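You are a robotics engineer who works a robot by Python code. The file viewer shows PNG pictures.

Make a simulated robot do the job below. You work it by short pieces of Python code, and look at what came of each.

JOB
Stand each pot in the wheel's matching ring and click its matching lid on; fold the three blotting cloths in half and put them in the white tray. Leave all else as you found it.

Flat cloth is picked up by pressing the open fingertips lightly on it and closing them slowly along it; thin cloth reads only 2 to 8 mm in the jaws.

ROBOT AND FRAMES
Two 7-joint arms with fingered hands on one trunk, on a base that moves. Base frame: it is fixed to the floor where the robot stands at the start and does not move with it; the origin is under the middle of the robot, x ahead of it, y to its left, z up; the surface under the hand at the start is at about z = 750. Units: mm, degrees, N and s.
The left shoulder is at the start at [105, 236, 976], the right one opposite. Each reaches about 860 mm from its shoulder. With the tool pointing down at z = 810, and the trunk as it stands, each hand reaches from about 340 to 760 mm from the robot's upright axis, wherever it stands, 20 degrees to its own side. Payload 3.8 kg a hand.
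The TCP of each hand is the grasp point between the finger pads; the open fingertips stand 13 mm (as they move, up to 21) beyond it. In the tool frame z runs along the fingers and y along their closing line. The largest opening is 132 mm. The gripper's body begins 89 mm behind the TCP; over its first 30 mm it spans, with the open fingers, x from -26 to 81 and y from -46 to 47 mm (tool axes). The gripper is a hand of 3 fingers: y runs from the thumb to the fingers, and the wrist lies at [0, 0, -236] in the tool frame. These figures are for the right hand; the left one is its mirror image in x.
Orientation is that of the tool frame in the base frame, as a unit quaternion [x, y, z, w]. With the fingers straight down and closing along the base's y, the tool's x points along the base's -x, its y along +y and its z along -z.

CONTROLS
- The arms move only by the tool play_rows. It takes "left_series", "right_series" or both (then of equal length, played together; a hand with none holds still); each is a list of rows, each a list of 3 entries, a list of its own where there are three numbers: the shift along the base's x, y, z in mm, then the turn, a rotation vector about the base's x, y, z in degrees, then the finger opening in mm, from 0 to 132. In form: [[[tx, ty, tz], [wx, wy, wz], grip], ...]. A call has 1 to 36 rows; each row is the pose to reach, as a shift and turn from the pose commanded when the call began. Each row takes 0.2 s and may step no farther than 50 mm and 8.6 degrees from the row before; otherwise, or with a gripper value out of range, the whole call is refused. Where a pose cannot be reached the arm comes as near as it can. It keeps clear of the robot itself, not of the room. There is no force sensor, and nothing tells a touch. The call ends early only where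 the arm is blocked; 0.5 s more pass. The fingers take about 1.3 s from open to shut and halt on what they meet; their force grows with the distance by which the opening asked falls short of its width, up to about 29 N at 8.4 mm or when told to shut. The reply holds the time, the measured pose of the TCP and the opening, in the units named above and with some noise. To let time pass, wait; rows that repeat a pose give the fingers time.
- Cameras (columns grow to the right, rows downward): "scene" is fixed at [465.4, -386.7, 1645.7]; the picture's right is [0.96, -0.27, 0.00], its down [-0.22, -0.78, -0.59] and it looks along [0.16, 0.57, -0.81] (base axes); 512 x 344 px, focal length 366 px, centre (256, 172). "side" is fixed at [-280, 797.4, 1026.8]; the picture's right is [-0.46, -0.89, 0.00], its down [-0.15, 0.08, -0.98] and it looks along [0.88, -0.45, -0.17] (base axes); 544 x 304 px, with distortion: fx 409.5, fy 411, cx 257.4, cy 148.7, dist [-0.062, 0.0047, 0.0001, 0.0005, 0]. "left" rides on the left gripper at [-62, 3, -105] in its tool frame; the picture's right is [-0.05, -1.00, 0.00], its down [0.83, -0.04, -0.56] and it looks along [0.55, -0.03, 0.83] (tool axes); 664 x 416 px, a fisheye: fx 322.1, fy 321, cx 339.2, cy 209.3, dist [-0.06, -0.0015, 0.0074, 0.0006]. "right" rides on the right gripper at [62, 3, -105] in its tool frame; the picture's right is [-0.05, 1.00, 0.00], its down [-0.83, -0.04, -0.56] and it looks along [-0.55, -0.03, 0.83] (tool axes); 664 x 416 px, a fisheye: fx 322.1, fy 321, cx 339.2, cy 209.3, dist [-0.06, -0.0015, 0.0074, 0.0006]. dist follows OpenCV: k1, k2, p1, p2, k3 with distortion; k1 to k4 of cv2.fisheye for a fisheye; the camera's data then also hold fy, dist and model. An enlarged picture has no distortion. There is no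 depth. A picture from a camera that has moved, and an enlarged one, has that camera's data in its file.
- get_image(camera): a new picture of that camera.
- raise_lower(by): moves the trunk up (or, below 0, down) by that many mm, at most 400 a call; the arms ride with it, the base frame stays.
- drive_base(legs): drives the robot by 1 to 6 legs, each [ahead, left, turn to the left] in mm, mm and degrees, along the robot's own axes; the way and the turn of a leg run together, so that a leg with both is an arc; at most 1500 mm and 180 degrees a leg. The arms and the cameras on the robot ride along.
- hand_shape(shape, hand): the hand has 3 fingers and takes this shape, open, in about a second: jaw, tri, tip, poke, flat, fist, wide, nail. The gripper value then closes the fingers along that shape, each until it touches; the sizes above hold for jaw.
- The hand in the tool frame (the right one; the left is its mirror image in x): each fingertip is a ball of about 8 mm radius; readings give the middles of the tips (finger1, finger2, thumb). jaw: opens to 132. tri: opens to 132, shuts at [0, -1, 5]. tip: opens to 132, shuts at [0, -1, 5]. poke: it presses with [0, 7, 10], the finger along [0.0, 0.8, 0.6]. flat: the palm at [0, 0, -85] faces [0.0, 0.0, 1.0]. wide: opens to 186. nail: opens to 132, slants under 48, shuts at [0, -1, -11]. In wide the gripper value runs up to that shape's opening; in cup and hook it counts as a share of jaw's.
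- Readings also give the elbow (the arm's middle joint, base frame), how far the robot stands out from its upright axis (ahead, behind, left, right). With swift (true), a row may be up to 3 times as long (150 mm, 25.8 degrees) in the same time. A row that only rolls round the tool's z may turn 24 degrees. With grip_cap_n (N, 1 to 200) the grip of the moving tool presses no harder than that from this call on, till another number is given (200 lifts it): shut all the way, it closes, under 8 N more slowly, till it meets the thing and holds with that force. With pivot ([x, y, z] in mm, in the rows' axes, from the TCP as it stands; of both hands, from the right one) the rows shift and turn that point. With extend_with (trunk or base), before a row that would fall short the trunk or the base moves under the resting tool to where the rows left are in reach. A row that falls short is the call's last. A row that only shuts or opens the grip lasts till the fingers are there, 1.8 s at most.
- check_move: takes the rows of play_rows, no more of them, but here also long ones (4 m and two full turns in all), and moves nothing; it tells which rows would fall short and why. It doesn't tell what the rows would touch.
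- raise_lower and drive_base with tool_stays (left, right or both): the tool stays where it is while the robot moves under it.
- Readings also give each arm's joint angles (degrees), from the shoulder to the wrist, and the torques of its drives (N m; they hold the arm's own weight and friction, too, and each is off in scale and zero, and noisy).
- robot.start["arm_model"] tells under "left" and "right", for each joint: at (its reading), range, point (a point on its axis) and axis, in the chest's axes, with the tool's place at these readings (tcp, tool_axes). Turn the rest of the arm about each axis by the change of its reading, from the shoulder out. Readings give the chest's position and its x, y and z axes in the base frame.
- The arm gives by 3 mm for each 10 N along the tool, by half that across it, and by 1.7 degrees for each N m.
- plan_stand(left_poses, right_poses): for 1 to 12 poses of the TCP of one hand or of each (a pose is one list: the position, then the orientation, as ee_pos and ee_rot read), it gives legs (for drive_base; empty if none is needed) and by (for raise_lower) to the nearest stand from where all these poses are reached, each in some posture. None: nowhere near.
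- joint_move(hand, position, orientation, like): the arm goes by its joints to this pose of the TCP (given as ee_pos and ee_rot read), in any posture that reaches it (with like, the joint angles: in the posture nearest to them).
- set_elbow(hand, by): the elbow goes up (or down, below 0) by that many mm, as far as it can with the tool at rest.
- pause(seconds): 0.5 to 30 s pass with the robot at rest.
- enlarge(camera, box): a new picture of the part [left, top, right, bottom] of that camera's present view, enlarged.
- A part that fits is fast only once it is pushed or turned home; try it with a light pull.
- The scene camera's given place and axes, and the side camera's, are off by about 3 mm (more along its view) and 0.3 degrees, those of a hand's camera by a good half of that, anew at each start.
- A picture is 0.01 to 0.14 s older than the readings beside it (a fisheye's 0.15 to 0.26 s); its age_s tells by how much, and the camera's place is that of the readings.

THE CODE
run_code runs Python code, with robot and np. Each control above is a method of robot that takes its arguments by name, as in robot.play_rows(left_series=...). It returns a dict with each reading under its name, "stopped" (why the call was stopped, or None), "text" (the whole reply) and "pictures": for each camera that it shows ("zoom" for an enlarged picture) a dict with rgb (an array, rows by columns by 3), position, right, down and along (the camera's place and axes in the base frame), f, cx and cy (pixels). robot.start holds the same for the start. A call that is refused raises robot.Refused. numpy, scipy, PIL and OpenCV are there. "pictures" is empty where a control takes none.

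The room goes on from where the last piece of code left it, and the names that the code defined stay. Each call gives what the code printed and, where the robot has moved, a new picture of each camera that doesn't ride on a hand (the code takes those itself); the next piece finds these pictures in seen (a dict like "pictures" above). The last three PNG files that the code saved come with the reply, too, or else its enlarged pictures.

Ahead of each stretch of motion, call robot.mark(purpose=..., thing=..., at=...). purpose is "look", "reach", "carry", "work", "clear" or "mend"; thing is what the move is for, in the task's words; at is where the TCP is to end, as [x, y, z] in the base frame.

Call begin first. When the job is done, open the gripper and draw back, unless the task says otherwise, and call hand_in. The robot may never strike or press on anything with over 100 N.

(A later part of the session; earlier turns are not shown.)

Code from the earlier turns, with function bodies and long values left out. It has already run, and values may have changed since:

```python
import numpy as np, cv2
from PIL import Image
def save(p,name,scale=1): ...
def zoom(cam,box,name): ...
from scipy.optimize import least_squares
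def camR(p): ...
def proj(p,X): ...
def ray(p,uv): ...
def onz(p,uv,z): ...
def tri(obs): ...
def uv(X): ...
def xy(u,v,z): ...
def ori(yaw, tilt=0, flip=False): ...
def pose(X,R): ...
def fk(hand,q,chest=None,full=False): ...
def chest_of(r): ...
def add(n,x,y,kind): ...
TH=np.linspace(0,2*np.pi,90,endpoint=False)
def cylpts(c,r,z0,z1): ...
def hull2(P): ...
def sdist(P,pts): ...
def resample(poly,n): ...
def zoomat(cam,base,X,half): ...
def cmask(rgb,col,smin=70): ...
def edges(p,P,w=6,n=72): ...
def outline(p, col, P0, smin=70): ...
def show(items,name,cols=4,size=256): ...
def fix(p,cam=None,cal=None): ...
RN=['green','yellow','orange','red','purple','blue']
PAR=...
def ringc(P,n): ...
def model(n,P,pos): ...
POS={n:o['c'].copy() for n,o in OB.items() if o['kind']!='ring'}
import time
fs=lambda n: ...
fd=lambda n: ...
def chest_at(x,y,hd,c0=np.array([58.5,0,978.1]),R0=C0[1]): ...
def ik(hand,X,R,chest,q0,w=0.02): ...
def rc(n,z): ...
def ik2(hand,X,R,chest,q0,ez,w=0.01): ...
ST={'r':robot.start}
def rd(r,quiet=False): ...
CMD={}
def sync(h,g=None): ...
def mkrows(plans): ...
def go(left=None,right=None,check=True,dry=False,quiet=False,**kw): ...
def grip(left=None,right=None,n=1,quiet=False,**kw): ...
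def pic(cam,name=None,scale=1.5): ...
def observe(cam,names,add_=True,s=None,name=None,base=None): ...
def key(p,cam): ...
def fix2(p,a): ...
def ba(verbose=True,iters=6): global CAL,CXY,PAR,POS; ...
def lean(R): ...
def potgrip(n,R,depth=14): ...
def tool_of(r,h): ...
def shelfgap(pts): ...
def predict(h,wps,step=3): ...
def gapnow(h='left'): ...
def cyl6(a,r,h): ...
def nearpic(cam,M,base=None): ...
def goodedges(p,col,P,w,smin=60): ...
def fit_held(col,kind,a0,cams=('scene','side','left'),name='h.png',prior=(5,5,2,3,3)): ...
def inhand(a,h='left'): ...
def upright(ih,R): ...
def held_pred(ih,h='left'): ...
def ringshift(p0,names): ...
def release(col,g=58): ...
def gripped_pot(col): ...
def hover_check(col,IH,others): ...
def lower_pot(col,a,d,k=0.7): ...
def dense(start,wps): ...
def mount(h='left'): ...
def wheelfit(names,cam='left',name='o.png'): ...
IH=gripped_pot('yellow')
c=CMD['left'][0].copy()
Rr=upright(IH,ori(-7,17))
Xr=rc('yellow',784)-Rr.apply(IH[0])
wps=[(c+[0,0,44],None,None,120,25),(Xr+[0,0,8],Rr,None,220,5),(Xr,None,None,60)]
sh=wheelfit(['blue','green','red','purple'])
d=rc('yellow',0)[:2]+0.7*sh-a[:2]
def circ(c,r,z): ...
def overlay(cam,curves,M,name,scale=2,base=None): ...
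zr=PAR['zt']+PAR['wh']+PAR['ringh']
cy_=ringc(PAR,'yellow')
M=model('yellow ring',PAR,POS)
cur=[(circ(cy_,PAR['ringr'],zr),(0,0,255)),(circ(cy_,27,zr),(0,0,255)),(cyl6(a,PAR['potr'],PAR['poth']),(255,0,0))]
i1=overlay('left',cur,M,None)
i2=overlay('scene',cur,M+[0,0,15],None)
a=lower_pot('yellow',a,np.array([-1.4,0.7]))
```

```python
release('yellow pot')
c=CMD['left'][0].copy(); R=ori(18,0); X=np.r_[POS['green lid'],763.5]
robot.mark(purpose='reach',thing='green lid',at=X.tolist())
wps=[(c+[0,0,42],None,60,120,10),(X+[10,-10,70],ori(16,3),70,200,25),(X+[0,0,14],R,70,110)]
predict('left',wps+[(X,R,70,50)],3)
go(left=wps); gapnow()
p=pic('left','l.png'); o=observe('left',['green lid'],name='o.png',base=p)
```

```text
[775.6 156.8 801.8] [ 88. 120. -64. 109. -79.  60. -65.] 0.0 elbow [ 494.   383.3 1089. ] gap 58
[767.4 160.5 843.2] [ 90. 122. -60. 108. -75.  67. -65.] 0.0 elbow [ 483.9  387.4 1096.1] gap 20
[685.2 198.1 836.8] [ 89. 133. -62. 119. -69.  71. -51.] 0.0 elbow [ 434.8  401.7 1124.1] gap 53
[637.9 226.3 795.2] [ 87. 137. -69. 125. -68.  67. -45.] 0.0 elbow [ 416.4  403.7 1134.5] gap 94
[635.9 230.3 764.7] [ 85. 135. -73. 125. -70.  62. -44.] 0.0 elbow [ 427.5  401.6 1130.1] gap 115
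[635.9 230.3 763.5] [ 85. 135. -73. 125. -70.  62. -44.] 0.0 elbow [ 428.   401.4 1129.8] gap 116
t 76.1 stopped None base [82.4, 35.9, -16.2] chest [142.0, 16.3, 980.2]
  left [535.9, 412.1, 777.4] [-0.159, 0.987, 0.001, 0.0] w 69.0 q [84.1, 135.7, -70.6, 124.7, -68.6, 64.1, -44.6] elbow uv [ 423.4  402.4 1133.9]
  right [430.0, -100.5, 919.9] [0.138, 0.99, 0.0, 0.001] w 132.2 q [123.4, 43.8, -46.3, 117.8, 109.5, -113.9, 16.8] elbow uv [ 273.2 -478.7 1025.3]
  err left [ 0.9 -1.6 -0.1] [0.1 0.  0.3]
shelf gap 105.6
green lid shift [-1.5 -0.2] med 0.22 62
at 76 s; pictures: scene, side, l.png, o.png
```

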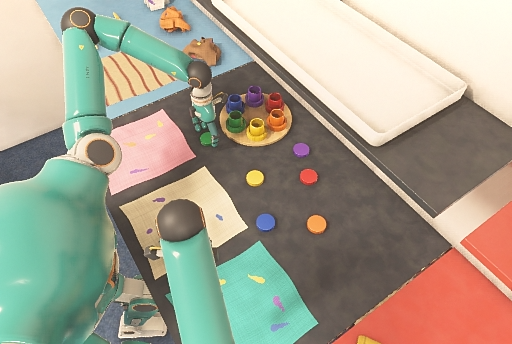

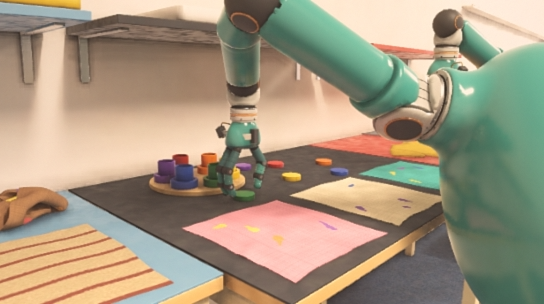

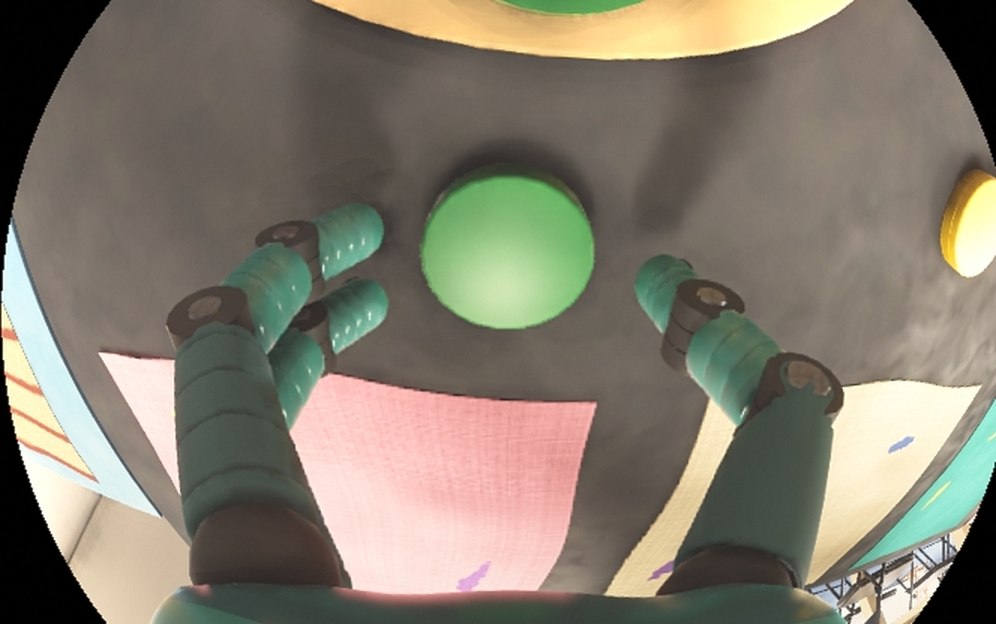

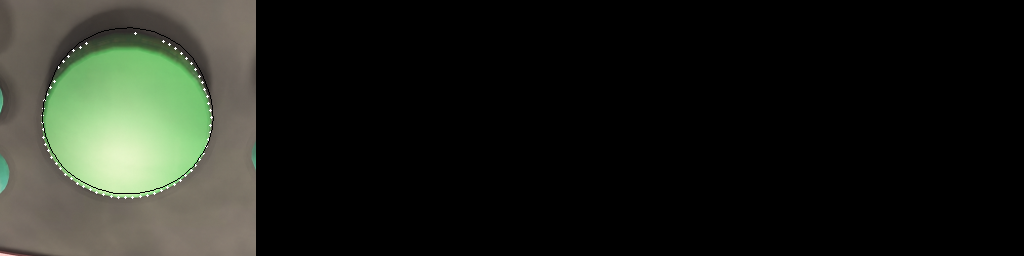

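```python
ba(); ZTOP=PAR['zt']+PAR['wh']+PAR['poth']; print(ZTOP)
def potedges(p,col,c,w,ztop=None):
    ztop=ztop or ZTOP; P=proj(p,cylpts(c,PAR['potr'],ZTOP-34,ztop)); e=goodedges(p,col,P,w,100 if col in('yellow','orange') else 60)
    if not len(e): return e
    return e[sdist(proj(p,cylpts(c,PAR['potr']+3,ZTOP-26,ZTOP+3)),e)<0]
def measure_pots(names,cams=('scene','side'),name='o.png'):
    it=[]; out={}
    for n in names:
        c0=POS.get(n+' in',ringc(PAR,n)); M=cylpts(c0,PAR['potr'],ZTOP-34,ZTOP); ps={c:fix(nearpic(c,M),c) for c in cams}; x=np.r_[c0,ZTOP]
        for w in (6,3):
            E={c:potedges(ps[c],n,x[:2],w,x[2]) for c in cams}; E={c:e for c,e in E.items() if len(e)>4}
            def f(x):
                d=np.concatenate([sdist(proj(ps[c],cylpts(x[:2],PAR['potr'],ZTOP-34,x[2])),E[c]) for c in E]); return np.r_[.5*np.sign(d)*np.sqrt(np.log1p(d*d)),(x[:2]-c0)/2,(x[2]-ZTOP)/1]
            s=least_squares(f,x); x=s.x
        sd=np.sqrt(np.diag(np.linalg.inv(s.jac.T@s.jac))); print(n,x,'off ring',x[:2]-ringc(PAR,n),'sd',sd,{c:len(e) for c,e in E.items()}); out[n]=x
        it+=[(ps[c],E[c],proj(ps[c],cylpts(x[:2],PAR['potr'],ZTOP-34,x[2]))) for c in E]
    show(it,name); return out
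PIN=measure_pots(RN)
```

```text
scene [0.87, 1.23, -2.62, -0.22, -0.21, -0.12] [1.28, 1.35, 1.15, 0.07, 0.07, 0.05]
side [-0.67, 4.05, 2.18, 0.06, 0.06, 0.16] [0.92, 0.92, 1.03, 0.03, 0.05, 0.03]
left [-0.27, 0.14, -4.4, -0.09, -0.04, -0.05] [0.88, 0.79, 0.77, 0.1, 0.08, 0.08]
right [0.5, -1.09, -1.21, -0.02, -0.11, -0.07] [0.88, 0.87, 0.88, 0.11, 0.11, 0.11]
{'zt': (749.6, 0.8), 'potr': (21.8, 0.1), 'poth': (49.9, 0.2), 'lidr': (25.4, 0.1), 'lidh': (11.1, 0.2), 'ringr': (32.9, 0.1), 'ringh': (17.9, 0.2), 'wh': (11.4, 0.2), 'wx': (709.2, 0.8), 'wy': (462.7, 0.9), 'wr': (78.1, 0.2), 'wph': (-162.9, 0.1), 'ch': (1.4, 0.2)}
{'blue pot': [795.4, 630.0], 'red pot': [441.6, 605.7], 'purple pot': [502.0, 508.0], 'orange pot': [572.6, 310.4], 'green pot': [689.1, -93.6], 'yellow pot': [825.6, -45.5], 'green lid': [534.8, 413.9], 'purple lid': [808.8, 286.8], 'yellow lid': [638.5, 221.8], 'red lid': [794.5, 182.6], 'blue lid': [625.8, 69.6], 'orange lid': [758.5, 26.7]}
nu [[-0.07, -0.26, 0.02, -0.09, 0.01, 0.08], [0.04, -0.08, -0.03, -0.01, -0.05, -0.03], [0.13, 0.09, -0.18, -0.01, -0.06, -0.03], [0.44, 0.15, 0.12, 0.02, -0.01, -0.09], [0.1, 0.41, 0.04, 0.09, -0.02, -0.03], [0.17, 0.01, 0.02, -0.0, -0.04, 0.02], [-0.37, -0.17, -0.03, -0.02, 0.05, 0.0], [-0.07, 0.13, -0.04, 0.03, 0.01, -0.0], [-0.02, -0.05, 0.01, -0.01, 0.0, 0.01], [-0.33, 0.06, 0.0, 0.01, 0.05, 0.0], [0.12, -0.03, -0.01, -0.0, -0.02, -0.0], [-0.08, -0.05, 0.04, -0.01, 0.02, 0.0], [-0.08, 0.08, -0.03, 0.01, 0.01, 0.0], [0.15, 0.03, 0.15, 0.02, -0.04, 0.0], [-0.19, 0.05, -0.1, 0.0, 0.02, 0.0], [-0.05, -0.18, -0.1, -0.03, 0.01, 0.0], [0.12, -0.25, -0.04, -0.04, -0.02, -0.0]]
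outl [0.6, 0.4, 0.4, 0.3, 0.5, 0.3, 0.2, 0.2, 0.2, 0.2, 0.1, 0.5, 0.6, 0.5, 0.6, 0.6, 0.4, 0.5, 0.4, 0.4, 0.5, 0.4, 0.6, 0.5, 0.6, 0.3, 0.3, 0.3, 0.3, 0.2, 0.3, 0.2, 0.2, 0.4, 0.5, 0.8, 1.0, 0.4, 0.5, 0.7, 0.7, 1.5, 2.1, 0.5, 0.3, 0.6, 0.5, 1.1, 2.3, 0.4, 0.3, 0.8, 26.6, 10.6, 1.2, 0.6, 2.8, 37.7, 0.7, 0.4, 4.8, 5.8, 1.6, 0.4, 0.3, 0.3, 0.8, 0.8, 1.8]
810.8372837829378
green [634.7 438.8 811.5] off ring [ 0.1 -0.9] sd [0.3 0.5 0.4] {'scene': 46, 'side': 8}
yellow [690.2 384.8 810.3] off ring [-1.6 -1.7] sd [0.5 0.9 0.9] {'scene': 23}
orange [766.2 409.4 811.4] off ring [-0.3 -0.1] sd [0.5 0.2 0.2] {'scene': 8, 'side': 50}
red [783.6 485.5 811.4] off ring [-0.3 -0.1] sd [0.3 0.2 0.2] {'scene': 46, 'side': 48}
purple [726.8 538.5 811.6] off ring [ 0.1 -0.3] sd [0.3 0.4 0.2] {'scene': 45, 'side': 23}
blue [652.  514.9 811.6] off ring [-0.  -0.9] sd [0.2 0.2 0.2] {'scene': 49, 'side': 37}
at 76 s; pictures: o.png
```

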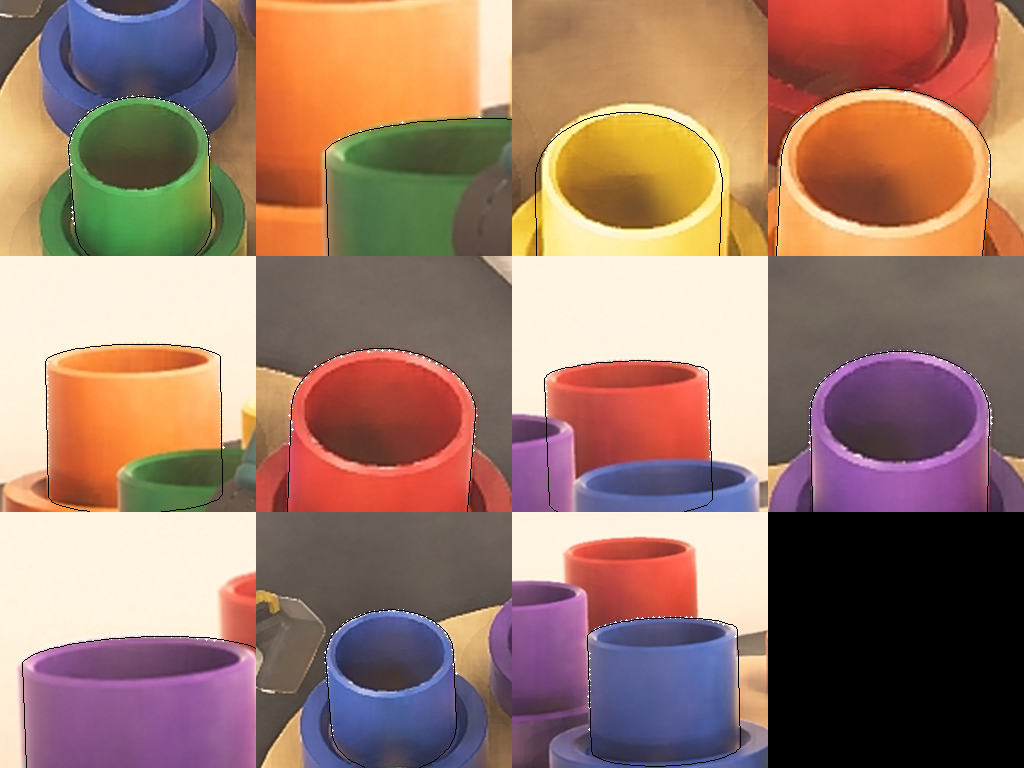

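```python
ZTOP=811.5; PIN['yellow']=np.r_[ringc(PAR,'yellow'),ZTOP]
tp,_=tool_of(ST['r'],'left'); d=np.r_[534.4,413.9,763.3]-tp
go(left=[(CMD['left'][0]+d,None,66,50)]); print(ST['r']['left_joint torques'])
grip(left=0,grip_cap_n=14); print(ST['r']['left_fingertips'])
p=pic('left','l.png'); a=fit_held('green','lid',np.r_[POS['green lid'],PAR['zt'],0,0],prior=(4,4,1,3,3))
```

```text
t 77.0 stopped None base [82.4, 35.9, -16.2] chest [141.9, 16.1, 980.2]
  left [534.7, 414.4, 764.3] [-0.159, 0.987, 0.002, -0.001] w 66.3 q [83.0, 134.9, -72.0, 125.0, -70.1, 61.8, -44.2] elbow uv [ 425.5  401.7 1134.1]
  right [429.9, -100.6, 919.9] [0.138, 0.99, 0.0, 0.001] w 132.2 q [123.4, 43.8, -46.3, 117.8, 109.5, -113.9, 16.8] elbow uv [ 273.2 -478.7 1025.3]
  err left [ 1.2 -1.1  0.9] [0.2 0.1 0.3]
[0.63, 8.5, 4.09, -0.94, -0.02, -0.1, -0.02]
t 77.9 stopped None base [82.4, 35.9, -16.2] chest [141.9, 16.0, 980.2]
  left [534.8, 414.3, 764.5] [-0.158, 0.987, 0.002, -0.001] w 51.4 q [83.0, 135.0, -72.0, 125.0, -70.1, 61.8, -44.2] elbow uv [ 425.5  401.7 1134.1]
  right [429.9, -100.7, 919.8] [0.138, 0.99, 0.0, 0.001] w 132.2 q [123.4, 43.8, -46.3, 117.8, 109.5, -113.9, 16.8] elbow uv [ 273.2 -478.7 1025.3]
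[[-12.1, 34.0, 5.0], [12.0, 35.0, 4.1], [0.1, -34.1, 3.8]]
green lid bottom [533.6 415.1 748.9] tilt [-0.8  0.6] sd [0.3 0.3 0.4 0.7 0.9] px off [ 0.1 -2.3 -2.9 -0.4  0.5  0.1] {'scene': 46, 'side': 36, 'left': 76}
at 78 s; pictures: scene, side, l.png, h.png
```

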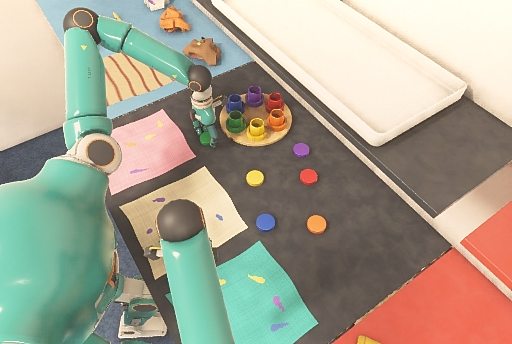

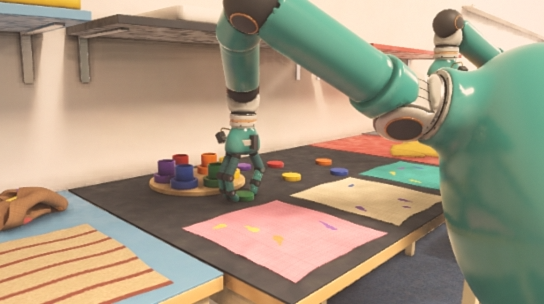

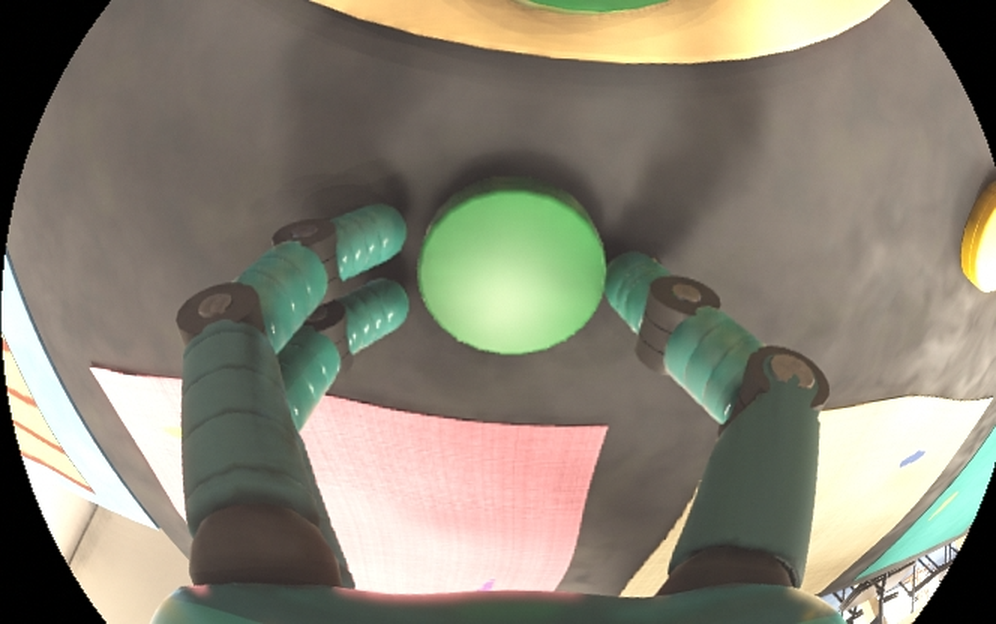

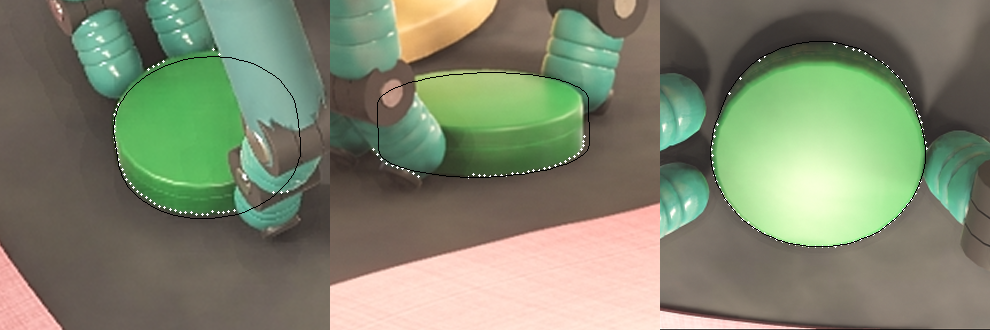

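```python
time.sleep(0.5)
p=pic('left','l.png'); print(p['position'],p['age_s']); r=robot.check_move(left_series=[[[0,0,0],[0,0,0],0]]); print(r['text'])
```

```text
[590.6 436.6 868.3] 0.212
every row is in reach
left fingertips at the last pose, as now bent (base frame): [[534.0, 450.0, 758.0], [511.0, 443.0, 758.0], [543.0, 385.0, 759.0]]
at 78 s; pictures: scene, side, l.png
```

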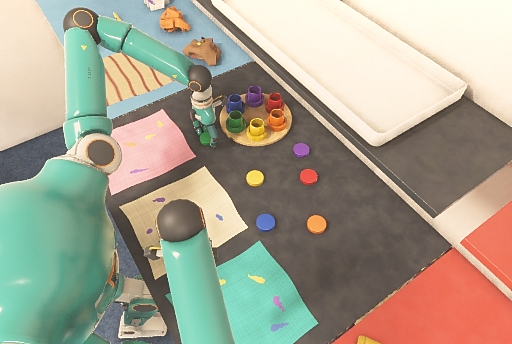

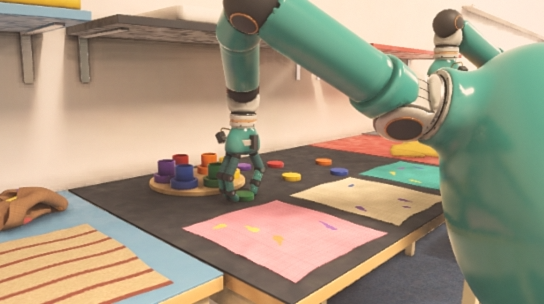

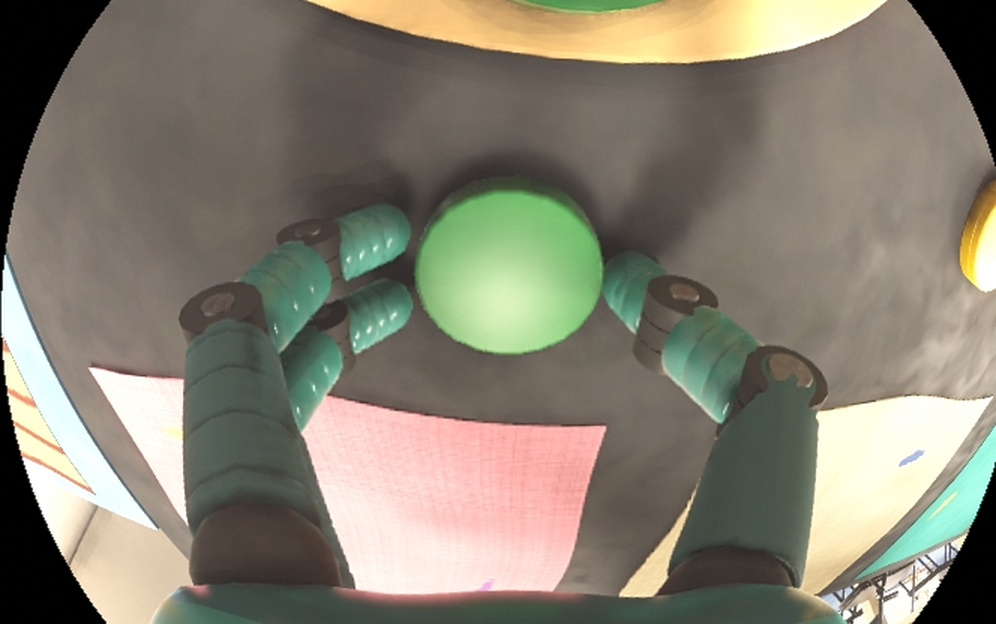

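```python
r=rd(robot.play_rows(left_series=[[[0,0,0],[0,0,0],0]]*3,grip_cap_n=200)); print(r['left_fingertips'],r['left_joint torques'])
p=pic('left','l.png'); a=fit_held('green','lid',np.r_[POS['green lid'],PAR['zt'],0,0],prior=(4,4,1,3,3))
```

```text
t 79.1 stopped None base [82.4, 35.9, -16.2] chest [141.9, 16.2, 980.2]
  left [534.6, 414.9, 764.3] [-0.158, 0.987, 0.002, 0.0] w 43.2 q [83.0, 135.0, -72.0, 125.0, -70.2, 61.8, -44.2] elbow uv [ 425.5  401.7 1134.1]
  right [429.9, -100.5, 919.9] [0.138, 0.99, 0.0, 0.001] w 132.2 q [123.4, 43.8, -46.3, 117.8, 109.5, -113.9, 16.8] elbow uv [ 273.2 -478.7 1025.3]
[[-12.0, 30.6, 5.6], [11.8, 31.5, 5.1], [-0.1, -27.9, 2.3]] [0.89, 7.27, 4.05, -1.06, 0.23, -0.16, 0.0]
green lid bottom [532.9 417.6 751. ] tilt [-0.5 -0.6] sd [0.3 0.3 0.4 0.8 1.1] px off [ 1.   0.3 -0.7  1.9 -0.   0.7] {'scene': 45, 'side': 37, 'left': 55}
at 79 s; pictures: scene, side, l.png, h.png
```

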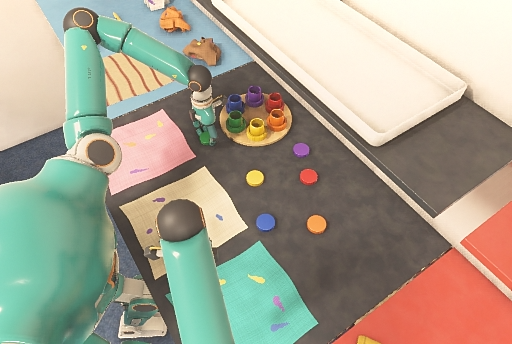

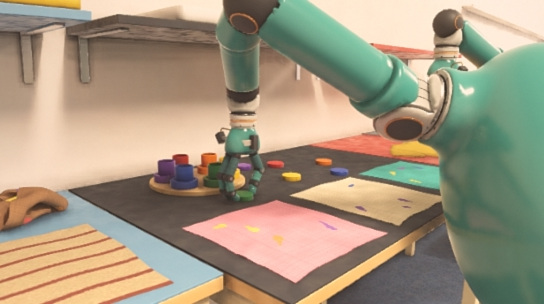

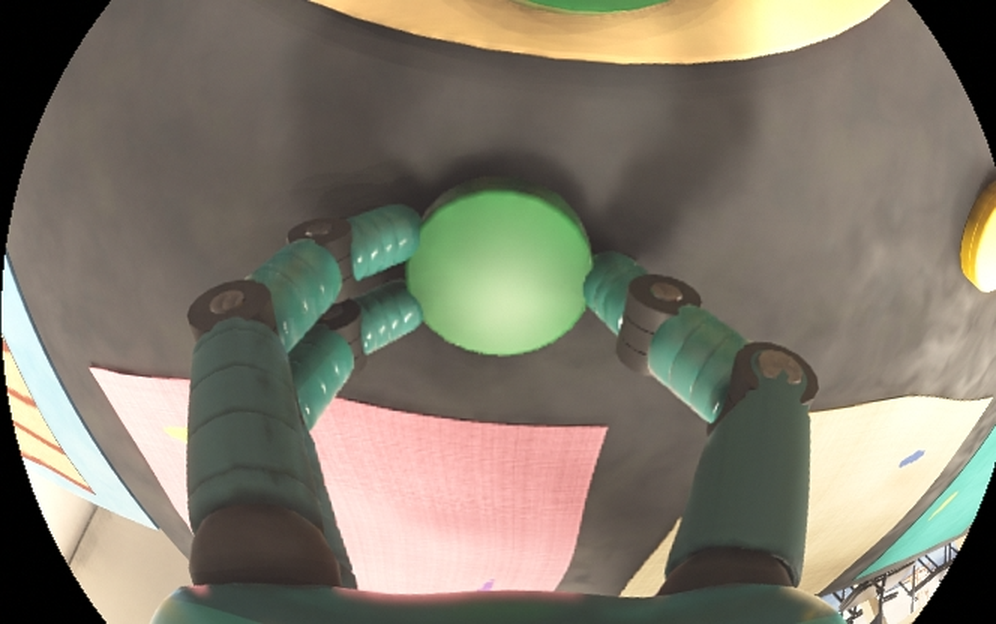

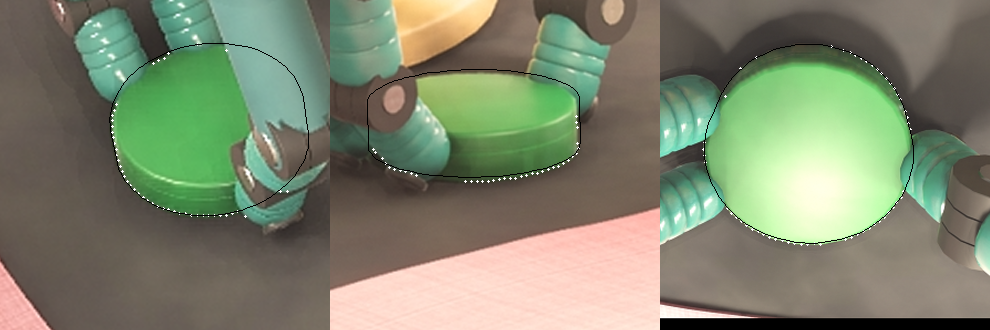

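```python
IH=inhand(a); print(IH)
robot.mark(purpose='carry',thing='green lid',at=[float(PIN['green'][0]),float(PIN['green'][1]),819.])
go(left=[(CMD['left'][0]+[0,0,25],None,None,70)]); print(ST['r']['left_fingertips'])
p=pic('left','l.png'); a=fit_held('green','lid',held_pred(IH),prior=(4,4,3,5,5)); print(inhand(a))
```

```text
(array([ 0.7,  3. , 13.3]), array([ 0.,  0., -1.]))
t 80.2 stopped None base [82.4, 35.9, -16.2] chest [142.1, 16.2, 979.5]
  left [534.2, 415.1, 789.1] [-0.158, 0.987, 0.001, -0.001] w 43.2 q [86.0, 136.9, -70.3, 124.5, -67.6, 66.4, -45.5] elbow uv [ 414.3  403.2 1134.5]
  right [430.0, -100.5, 919.9] [0.138, 0.99, 0.0, 0.001] w 132.2 q [123.5, 43.8, -46.3, 117.8, 109.6, -113.9, 16.8] elbow uv [ 273.2 -478.7 1025.3]
  err left [ 0.7 -0.4  0.7] [0.1 0.1 0.2]
[[-12.0, 30.6, 5.6], [11.8, 31.5, 5.1], [0.5, -28.8, 4.1]]
green lid bottom [533.8 417.8 775.3] tilt [-1.2 -0.3] sd [0.3 0.3 0.5 0.7 1.4] px off [-1.   1.7  1.6  2.2 -0.2  0. ] {'scene': 39, 'side': 40, 'left': 53}
(array([-0.5,  2.6, 13.9]), array([ 0.,  0., -1.]))
at 80 s; pictures: scene, side, l.png, h.png
```

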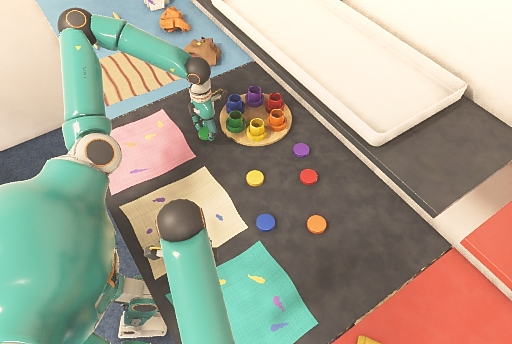

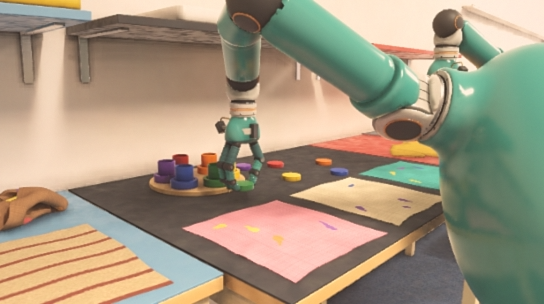

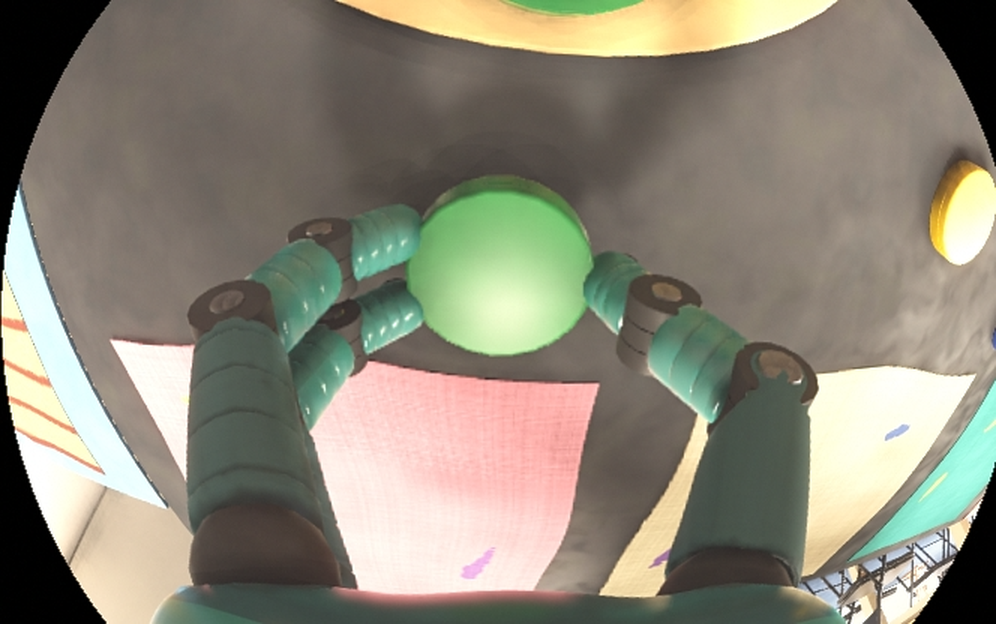

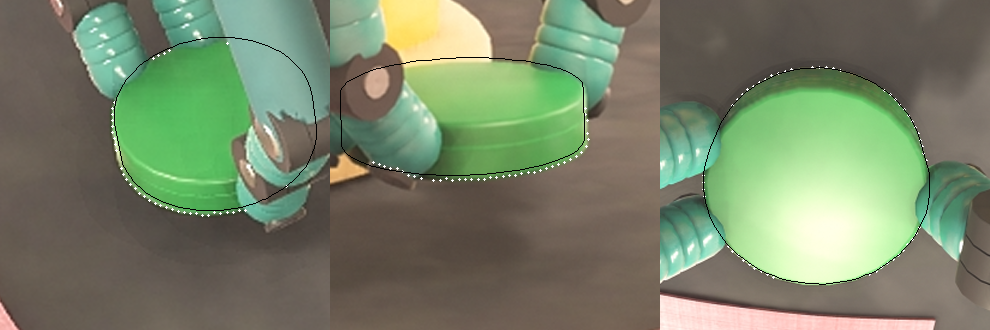

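```python
IH=(np.array([0.1,2.8,13.8]),np.array([0,0,-1.])); R=ori(18,0); c=CMD['left'][0].copy()
Xr=np.r_[PIN['green'][:2],815]-R.apply(IH[0])
go(left=[(np.r_[c[:2]+[10,2],Xr[2]+6],None,None,120,25),(Xr+[0,0,6],None,None,150,5),(Xr,None,None,50)]); gapnow()
p=pic('left','l.png'); a=fit_held('green','lid',held_pred(IH),prior=(4,4,3,3,3)); print('to pot',PIN['green'][:2]-a[:2])
def lidview(col,a,name='z.png'):
    c=PIN[col][:2]; M=cylpts(c,30,785,830)
    cur=[(circ(c,PAR['potr'],ZTOP),(0,0,255)),(circ(c,PAR['potr'],790),(0,0,255)),(circ(ringc(PAR,col),PAR['ringr'],779.2),(0,255,255)),(cyl6(a,PAR['lidr'],PAR['lidh']),(255,0,0))]
    i1=overlay('left',cur,M,None,1.5); i2=overlay('scene',cur,M,None,2.5); i3=overlay('side',cur,M,None,2.5)
    cr=lambda im:im[im.shape[0]//2-249:im.shape[0]//2+249,im.shape[1]//2-249:im.shape[1]//2+249]
    Image.fromarray(np.hstack([cr(i1),cr(i2),cr(i3)])).save(name)
lidview('green',a)
```

```text
t 82.1 stopped None base [82.4, 35.9, -16.2] chest [142.1, 16.2, 979.5]
  left [635.4, 437.1, 828.3] [-0.158, 0.987, 0.001, -0.002] w 43.2 q [83.6, 121.4, -57.3, 99.2, -67.6, 81.9, -51.2] elbow uv [ 490.   383.6 1096.5]
  right [430.0, -100.5, 919.9] [0.138, 0.99, 0.0, 0.001] w 132.2 q [123.5, 43.8, -46.3, 117.8, 109.6, -113.9, 16.8] elbow uv [ 273.2 -478.7 1025.3]
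  err left [-0.3  1.  -0.5] [0.1 0.2 0.2]
shelf gap 16.7
green lid bottom [634.5 439.7 814.2] tilt [-0.7  0.1] sd [0.5 0.3 0.5 0.8 1.4] px off [ 1.6  0.7  0.1 -0.1 -0.2  0.1] {'scene': 31, 'side': 31, 'left': 19}
to pot [ 0.2 -1. ]
at 82 s; pictures: scene, side, l.png, h.png, z.png
```

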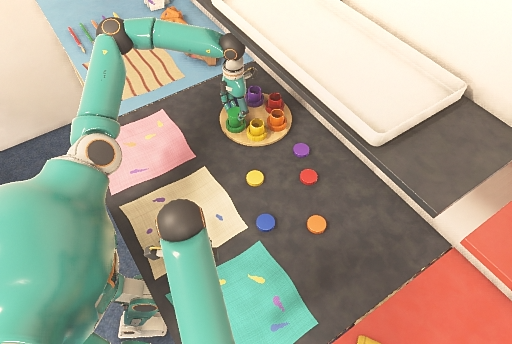

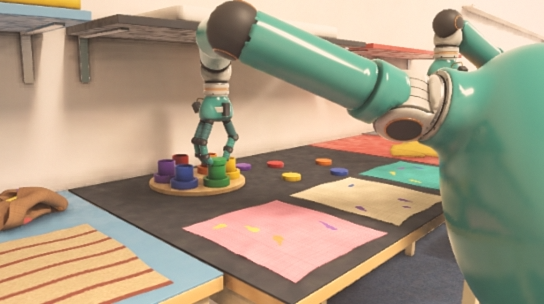

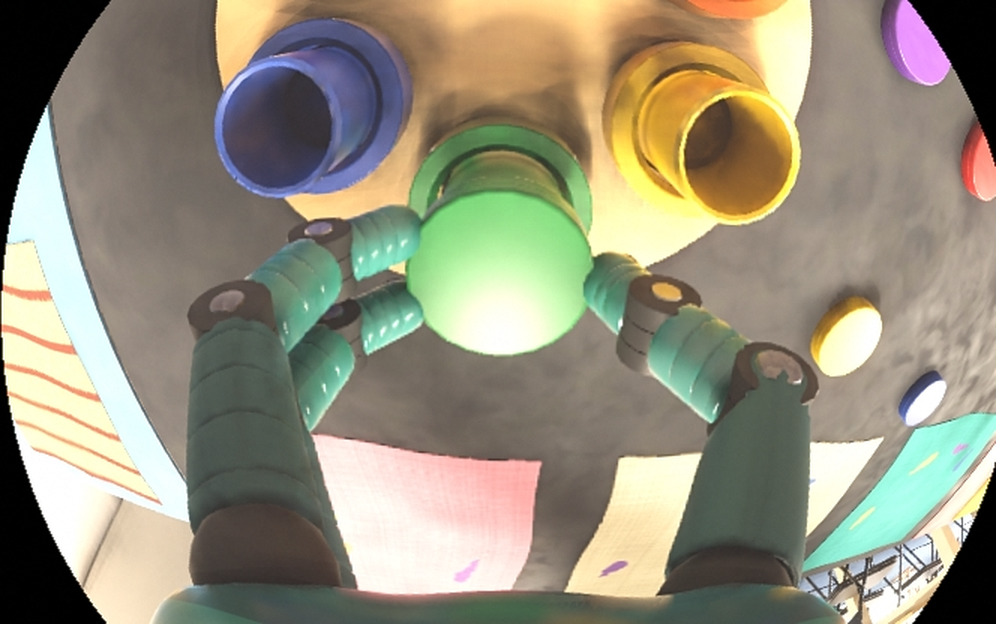

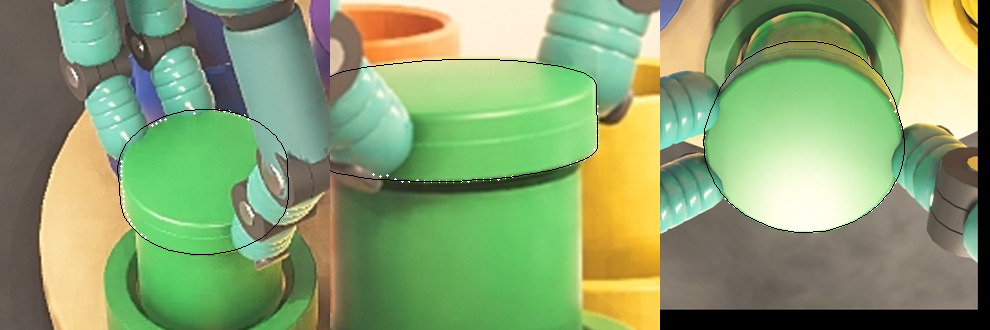

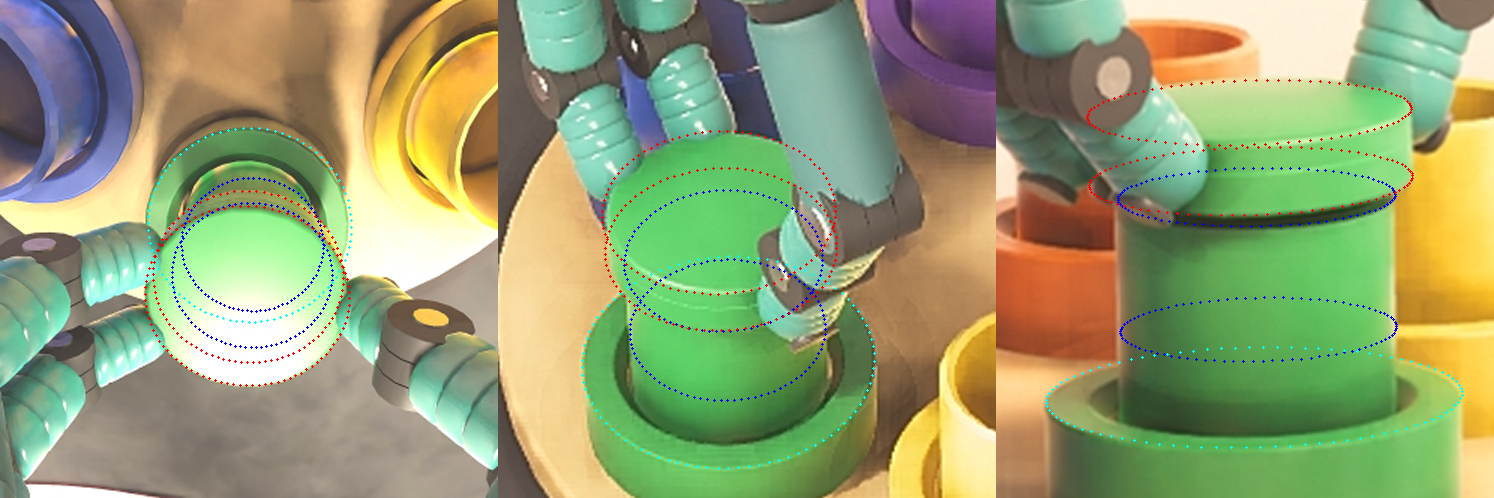

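```python
c=CMD['left'][0]+[0.2,-1.0,0]; tq0=np.array(ST['r']['left_joint torques']); print(tq0)
go(left=[(c+[0,0,-1],None,None,20,0.5),(c+[0,0,-10],None,None,20)]); print(ST['r']['left_joint torques'],ST['r']['left_fingertips'])
a=fit_held('green','lid',held_pred(IH),prior=(4,4,3,3,3)); print('to pot',PIN['green'][:2]-a[:2]); lidview('green',a)
```

```text
[ 4.  11.1  5.5 -1.5 -0.  -0.1 -0. ]
t 83.2 stopped None base [82.4, 35.9, -16.2] chest [141.8, 16.3, 979.6]
  left [635.1, 435.1, 819.5] [-0.159, 0.987, 0.003, 0.0] w 43.2 q [83.0, 121.1, -57.8, 99.8, -68.1, 80.5, -50.6] elbow uv [ 490.5  381.8 1096.1]
  right [429.7, -100.4, 920.0] [0.138, 0.99, 0.0, 0.001] w 132.2 q [123.5, 43.8, -46.3, 117.8, 109.6, -113.9, 16.8] elbow uv [ 274.  -474.8 1027.1]
  err left [-0.8 -0.   0.7] [0.3 0.1 0.3]
[3.83, 8.34, 5.69, -0.57, 0.36, -0.44, 0.03] [[-12.0, 30.6, 5.6], [11.8, 31.5, 5.1], [-0.1, -28.4, 3.1]]
green lid bottom [634.8 438.5 805.9] tilt [ 0.  -0.2] sd [0.5 0.3 0.5 0.9 1.7] px off [ 1.2  0.5 -0.8  0.1 -0.   0.2] {'scene': 25, 'side': 22, 'left': 16}
to pot [-0.1  0.3]
at 83 s; pictures: scene, side, h.png, z.png
```

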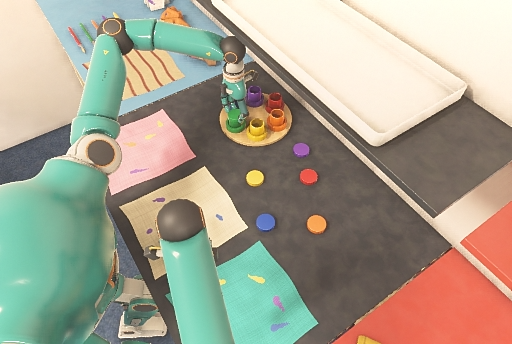

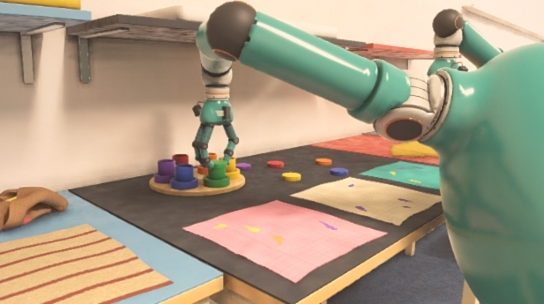

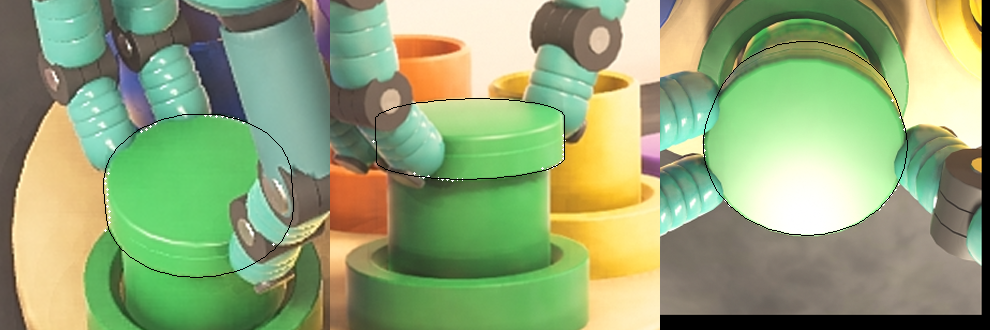

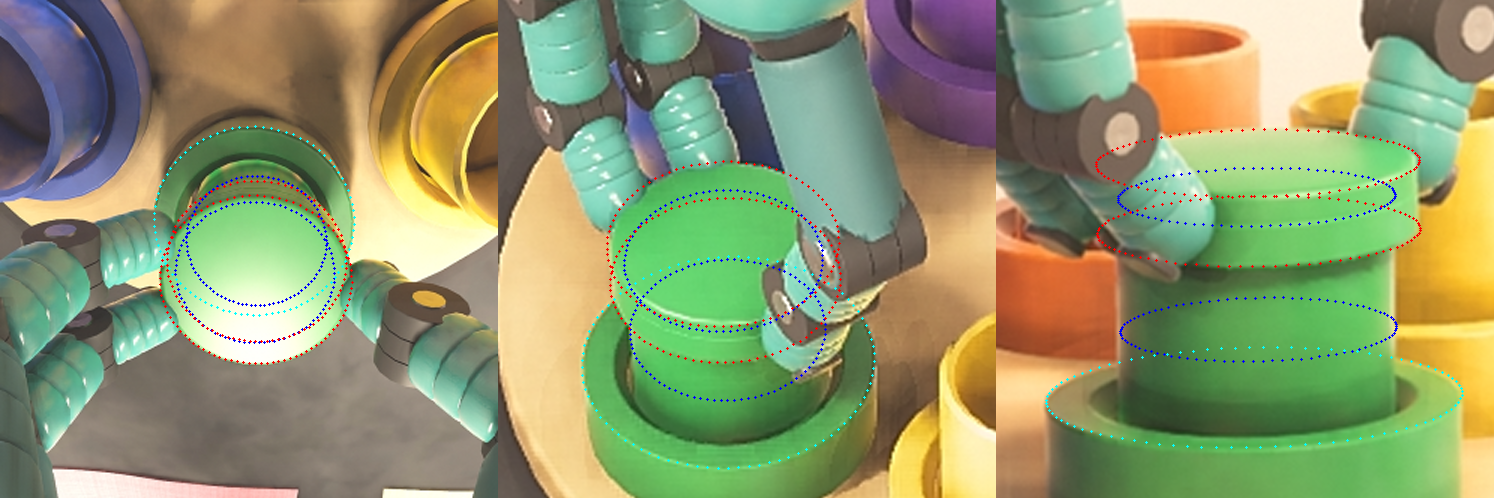

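```python
def force(tq0,h='left'):
    q=np.array(ST['r'][h+'_joint angles']); ch=chest_of(ST['r']); t0,_=fk(h,q,ch); J=np.zeros((3,7))
    for i in range(7): q2=q.copy(); q2[i]+=.1; J[:,i]=(fk(h,q2,ch)[0]-t0)/np.radians(.1)/1000
    w=np.array([1/1.2,1/1.2,1/.7,1/.6,1/.15,1/.15,1/.1]); d=np.array(ST['r'][h+'_joint torques'])-tq0
    return np.linalg.lstsq(J.T*w[:,None],d*w,rcond=None)[0]
robot.mark(purpose='work',thing='green lid',at=(CMD['left'][0]+[0,0,-2]).tolist())
go(left=[(CMD['left'][0]+[0,0,-8],None,None,15)]); print('force',force(tq0),ST['r']['left_fingertips'])
a=fit_held('green','lid',np.r_[PIN['green'][:2],805,0,0],prior=(4,4,3,3,3)); print('to pot',PIN['green'][:2]-a[:2]); lidview('green',a)
```

```text
t 84.2 stopped None base [82.4, 35.9, -16.2] chest [141.1, 17.0, 978.5]
  left [636.2, 435.2, 818.1] [-0.158, 0.987, 0.004, 0.003] w 43.7 q [82.6, 121.2, -58.0, 100.1, -68.4, 79.7, -50.5] elbow uv [ 493.8  382.8 1095.3]
  right [430.8, -102.9, 920.0] [0.138, 0.99, 0.0, 0.001] w 132.2 q [123.5, 43.8, -46.3, 117.8, 109.6, -113.9, 16.8] elbow uv [ 276.3 -476.5 1026.5]
  err left [0.3 0.1 7.3] [ 0.5 -0.3  0.2]
force [  1.5  -3.1 -13.9] [[-12.0, 30.6, 5.6], [11.8, 31.5, 5.1], [-0.1, -28.4, 3.1]]
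green lid bottom [634.3 439.1 804.9] tilt [-0.3 -0. ] sd [0.6 0.3 0.6 0.9 1.6] px off [ 1.6  1.1  0.   1.1 -0.2  0.2] {'scene': 26, 'side': 23, 'left': 14}
to pot [ 0.4 -0.4]
at 84 s; pictures: scene, side, h.png, z.png
```

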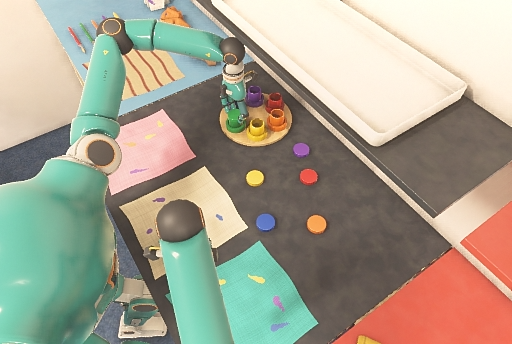

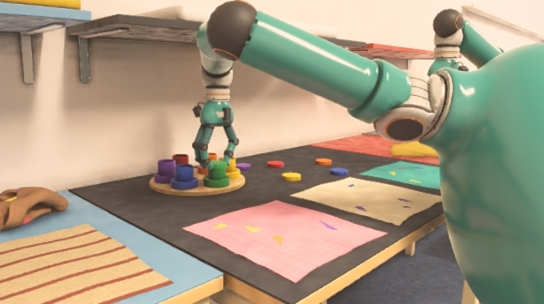

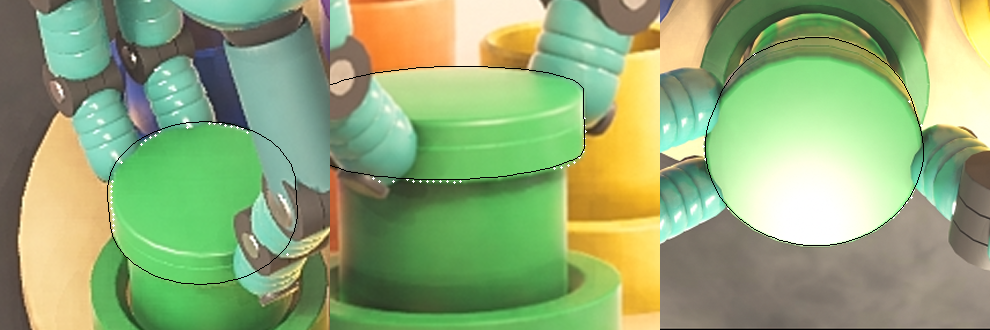

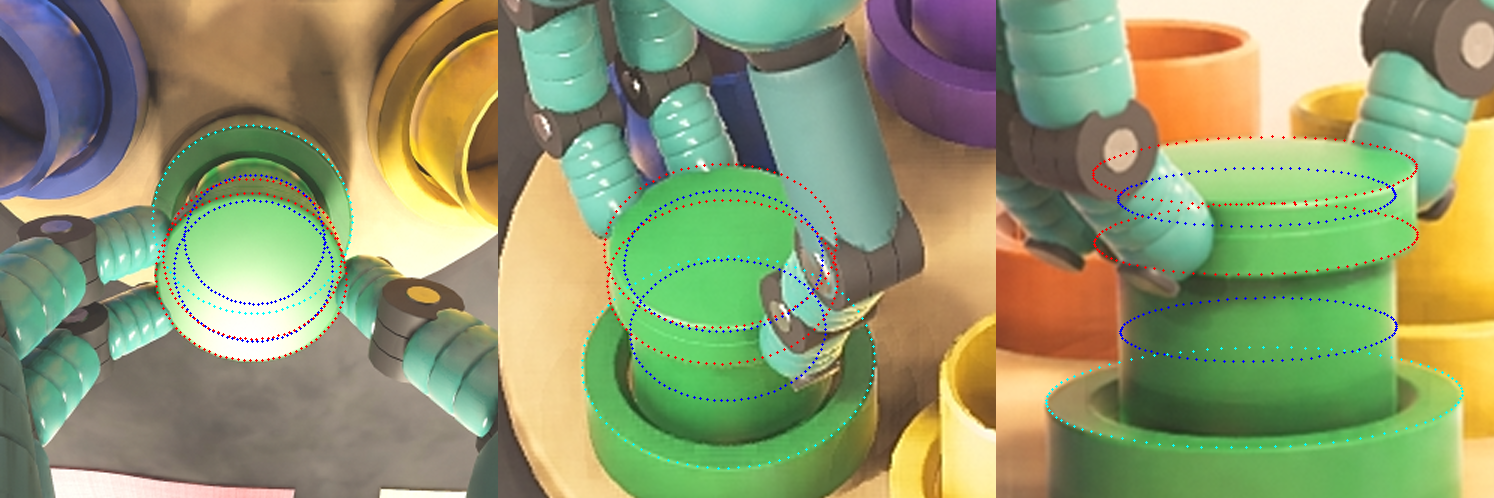

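```python
c=CMD['left'][0].copy()
go(left=[(c+[0,0,-2.5],None,None,15,0),(c+[0,0,17.5],None,None,45)]); print('force',force(tq0))
a=fit_held('green','lid',held_pred(IH),prior=(4,4,3,3,3),name=None); lidview('green',a)
```

```text
t 85.6 stopped None base [82.4, 35.9, -16.2] chest [142.3, 15.6, 979.2]
  left [636.4, 435.6, 827.3] [-0.158, 0.987, 0.002, 0.0] w 43.3 q [82.9, 121.3, -56.6, 99.3, -67.8, 81.9, -50.8] elbow uv [ 490.5  381.7 1098.1]
  right [431.5, -100.6, 919.4] [0.138, 0.99, 0.0, 0.001] w 132.2 q [123.5, 43.8, -46.3, 117.8, 109.6, -113.9, 16.8] elbow uv [ 276.3 -476.5 1026.5]
  err left [ 0.5  0.5 -1. ] [0.2 0.  0.2]
force [ 0.2 -2.8  3.4]
green lid bottom [636.  438.5 813.2] tilt [0.2 0.1] sd [0.5 0.3 0.5 0.9 1.6] px off [-0.8  0.2 -0.4 -0.1  0.1 -0. ] {'scene': 27, 'side': 23, 'left': 15}
at 86 s; pictures: scene, side, z.png
```

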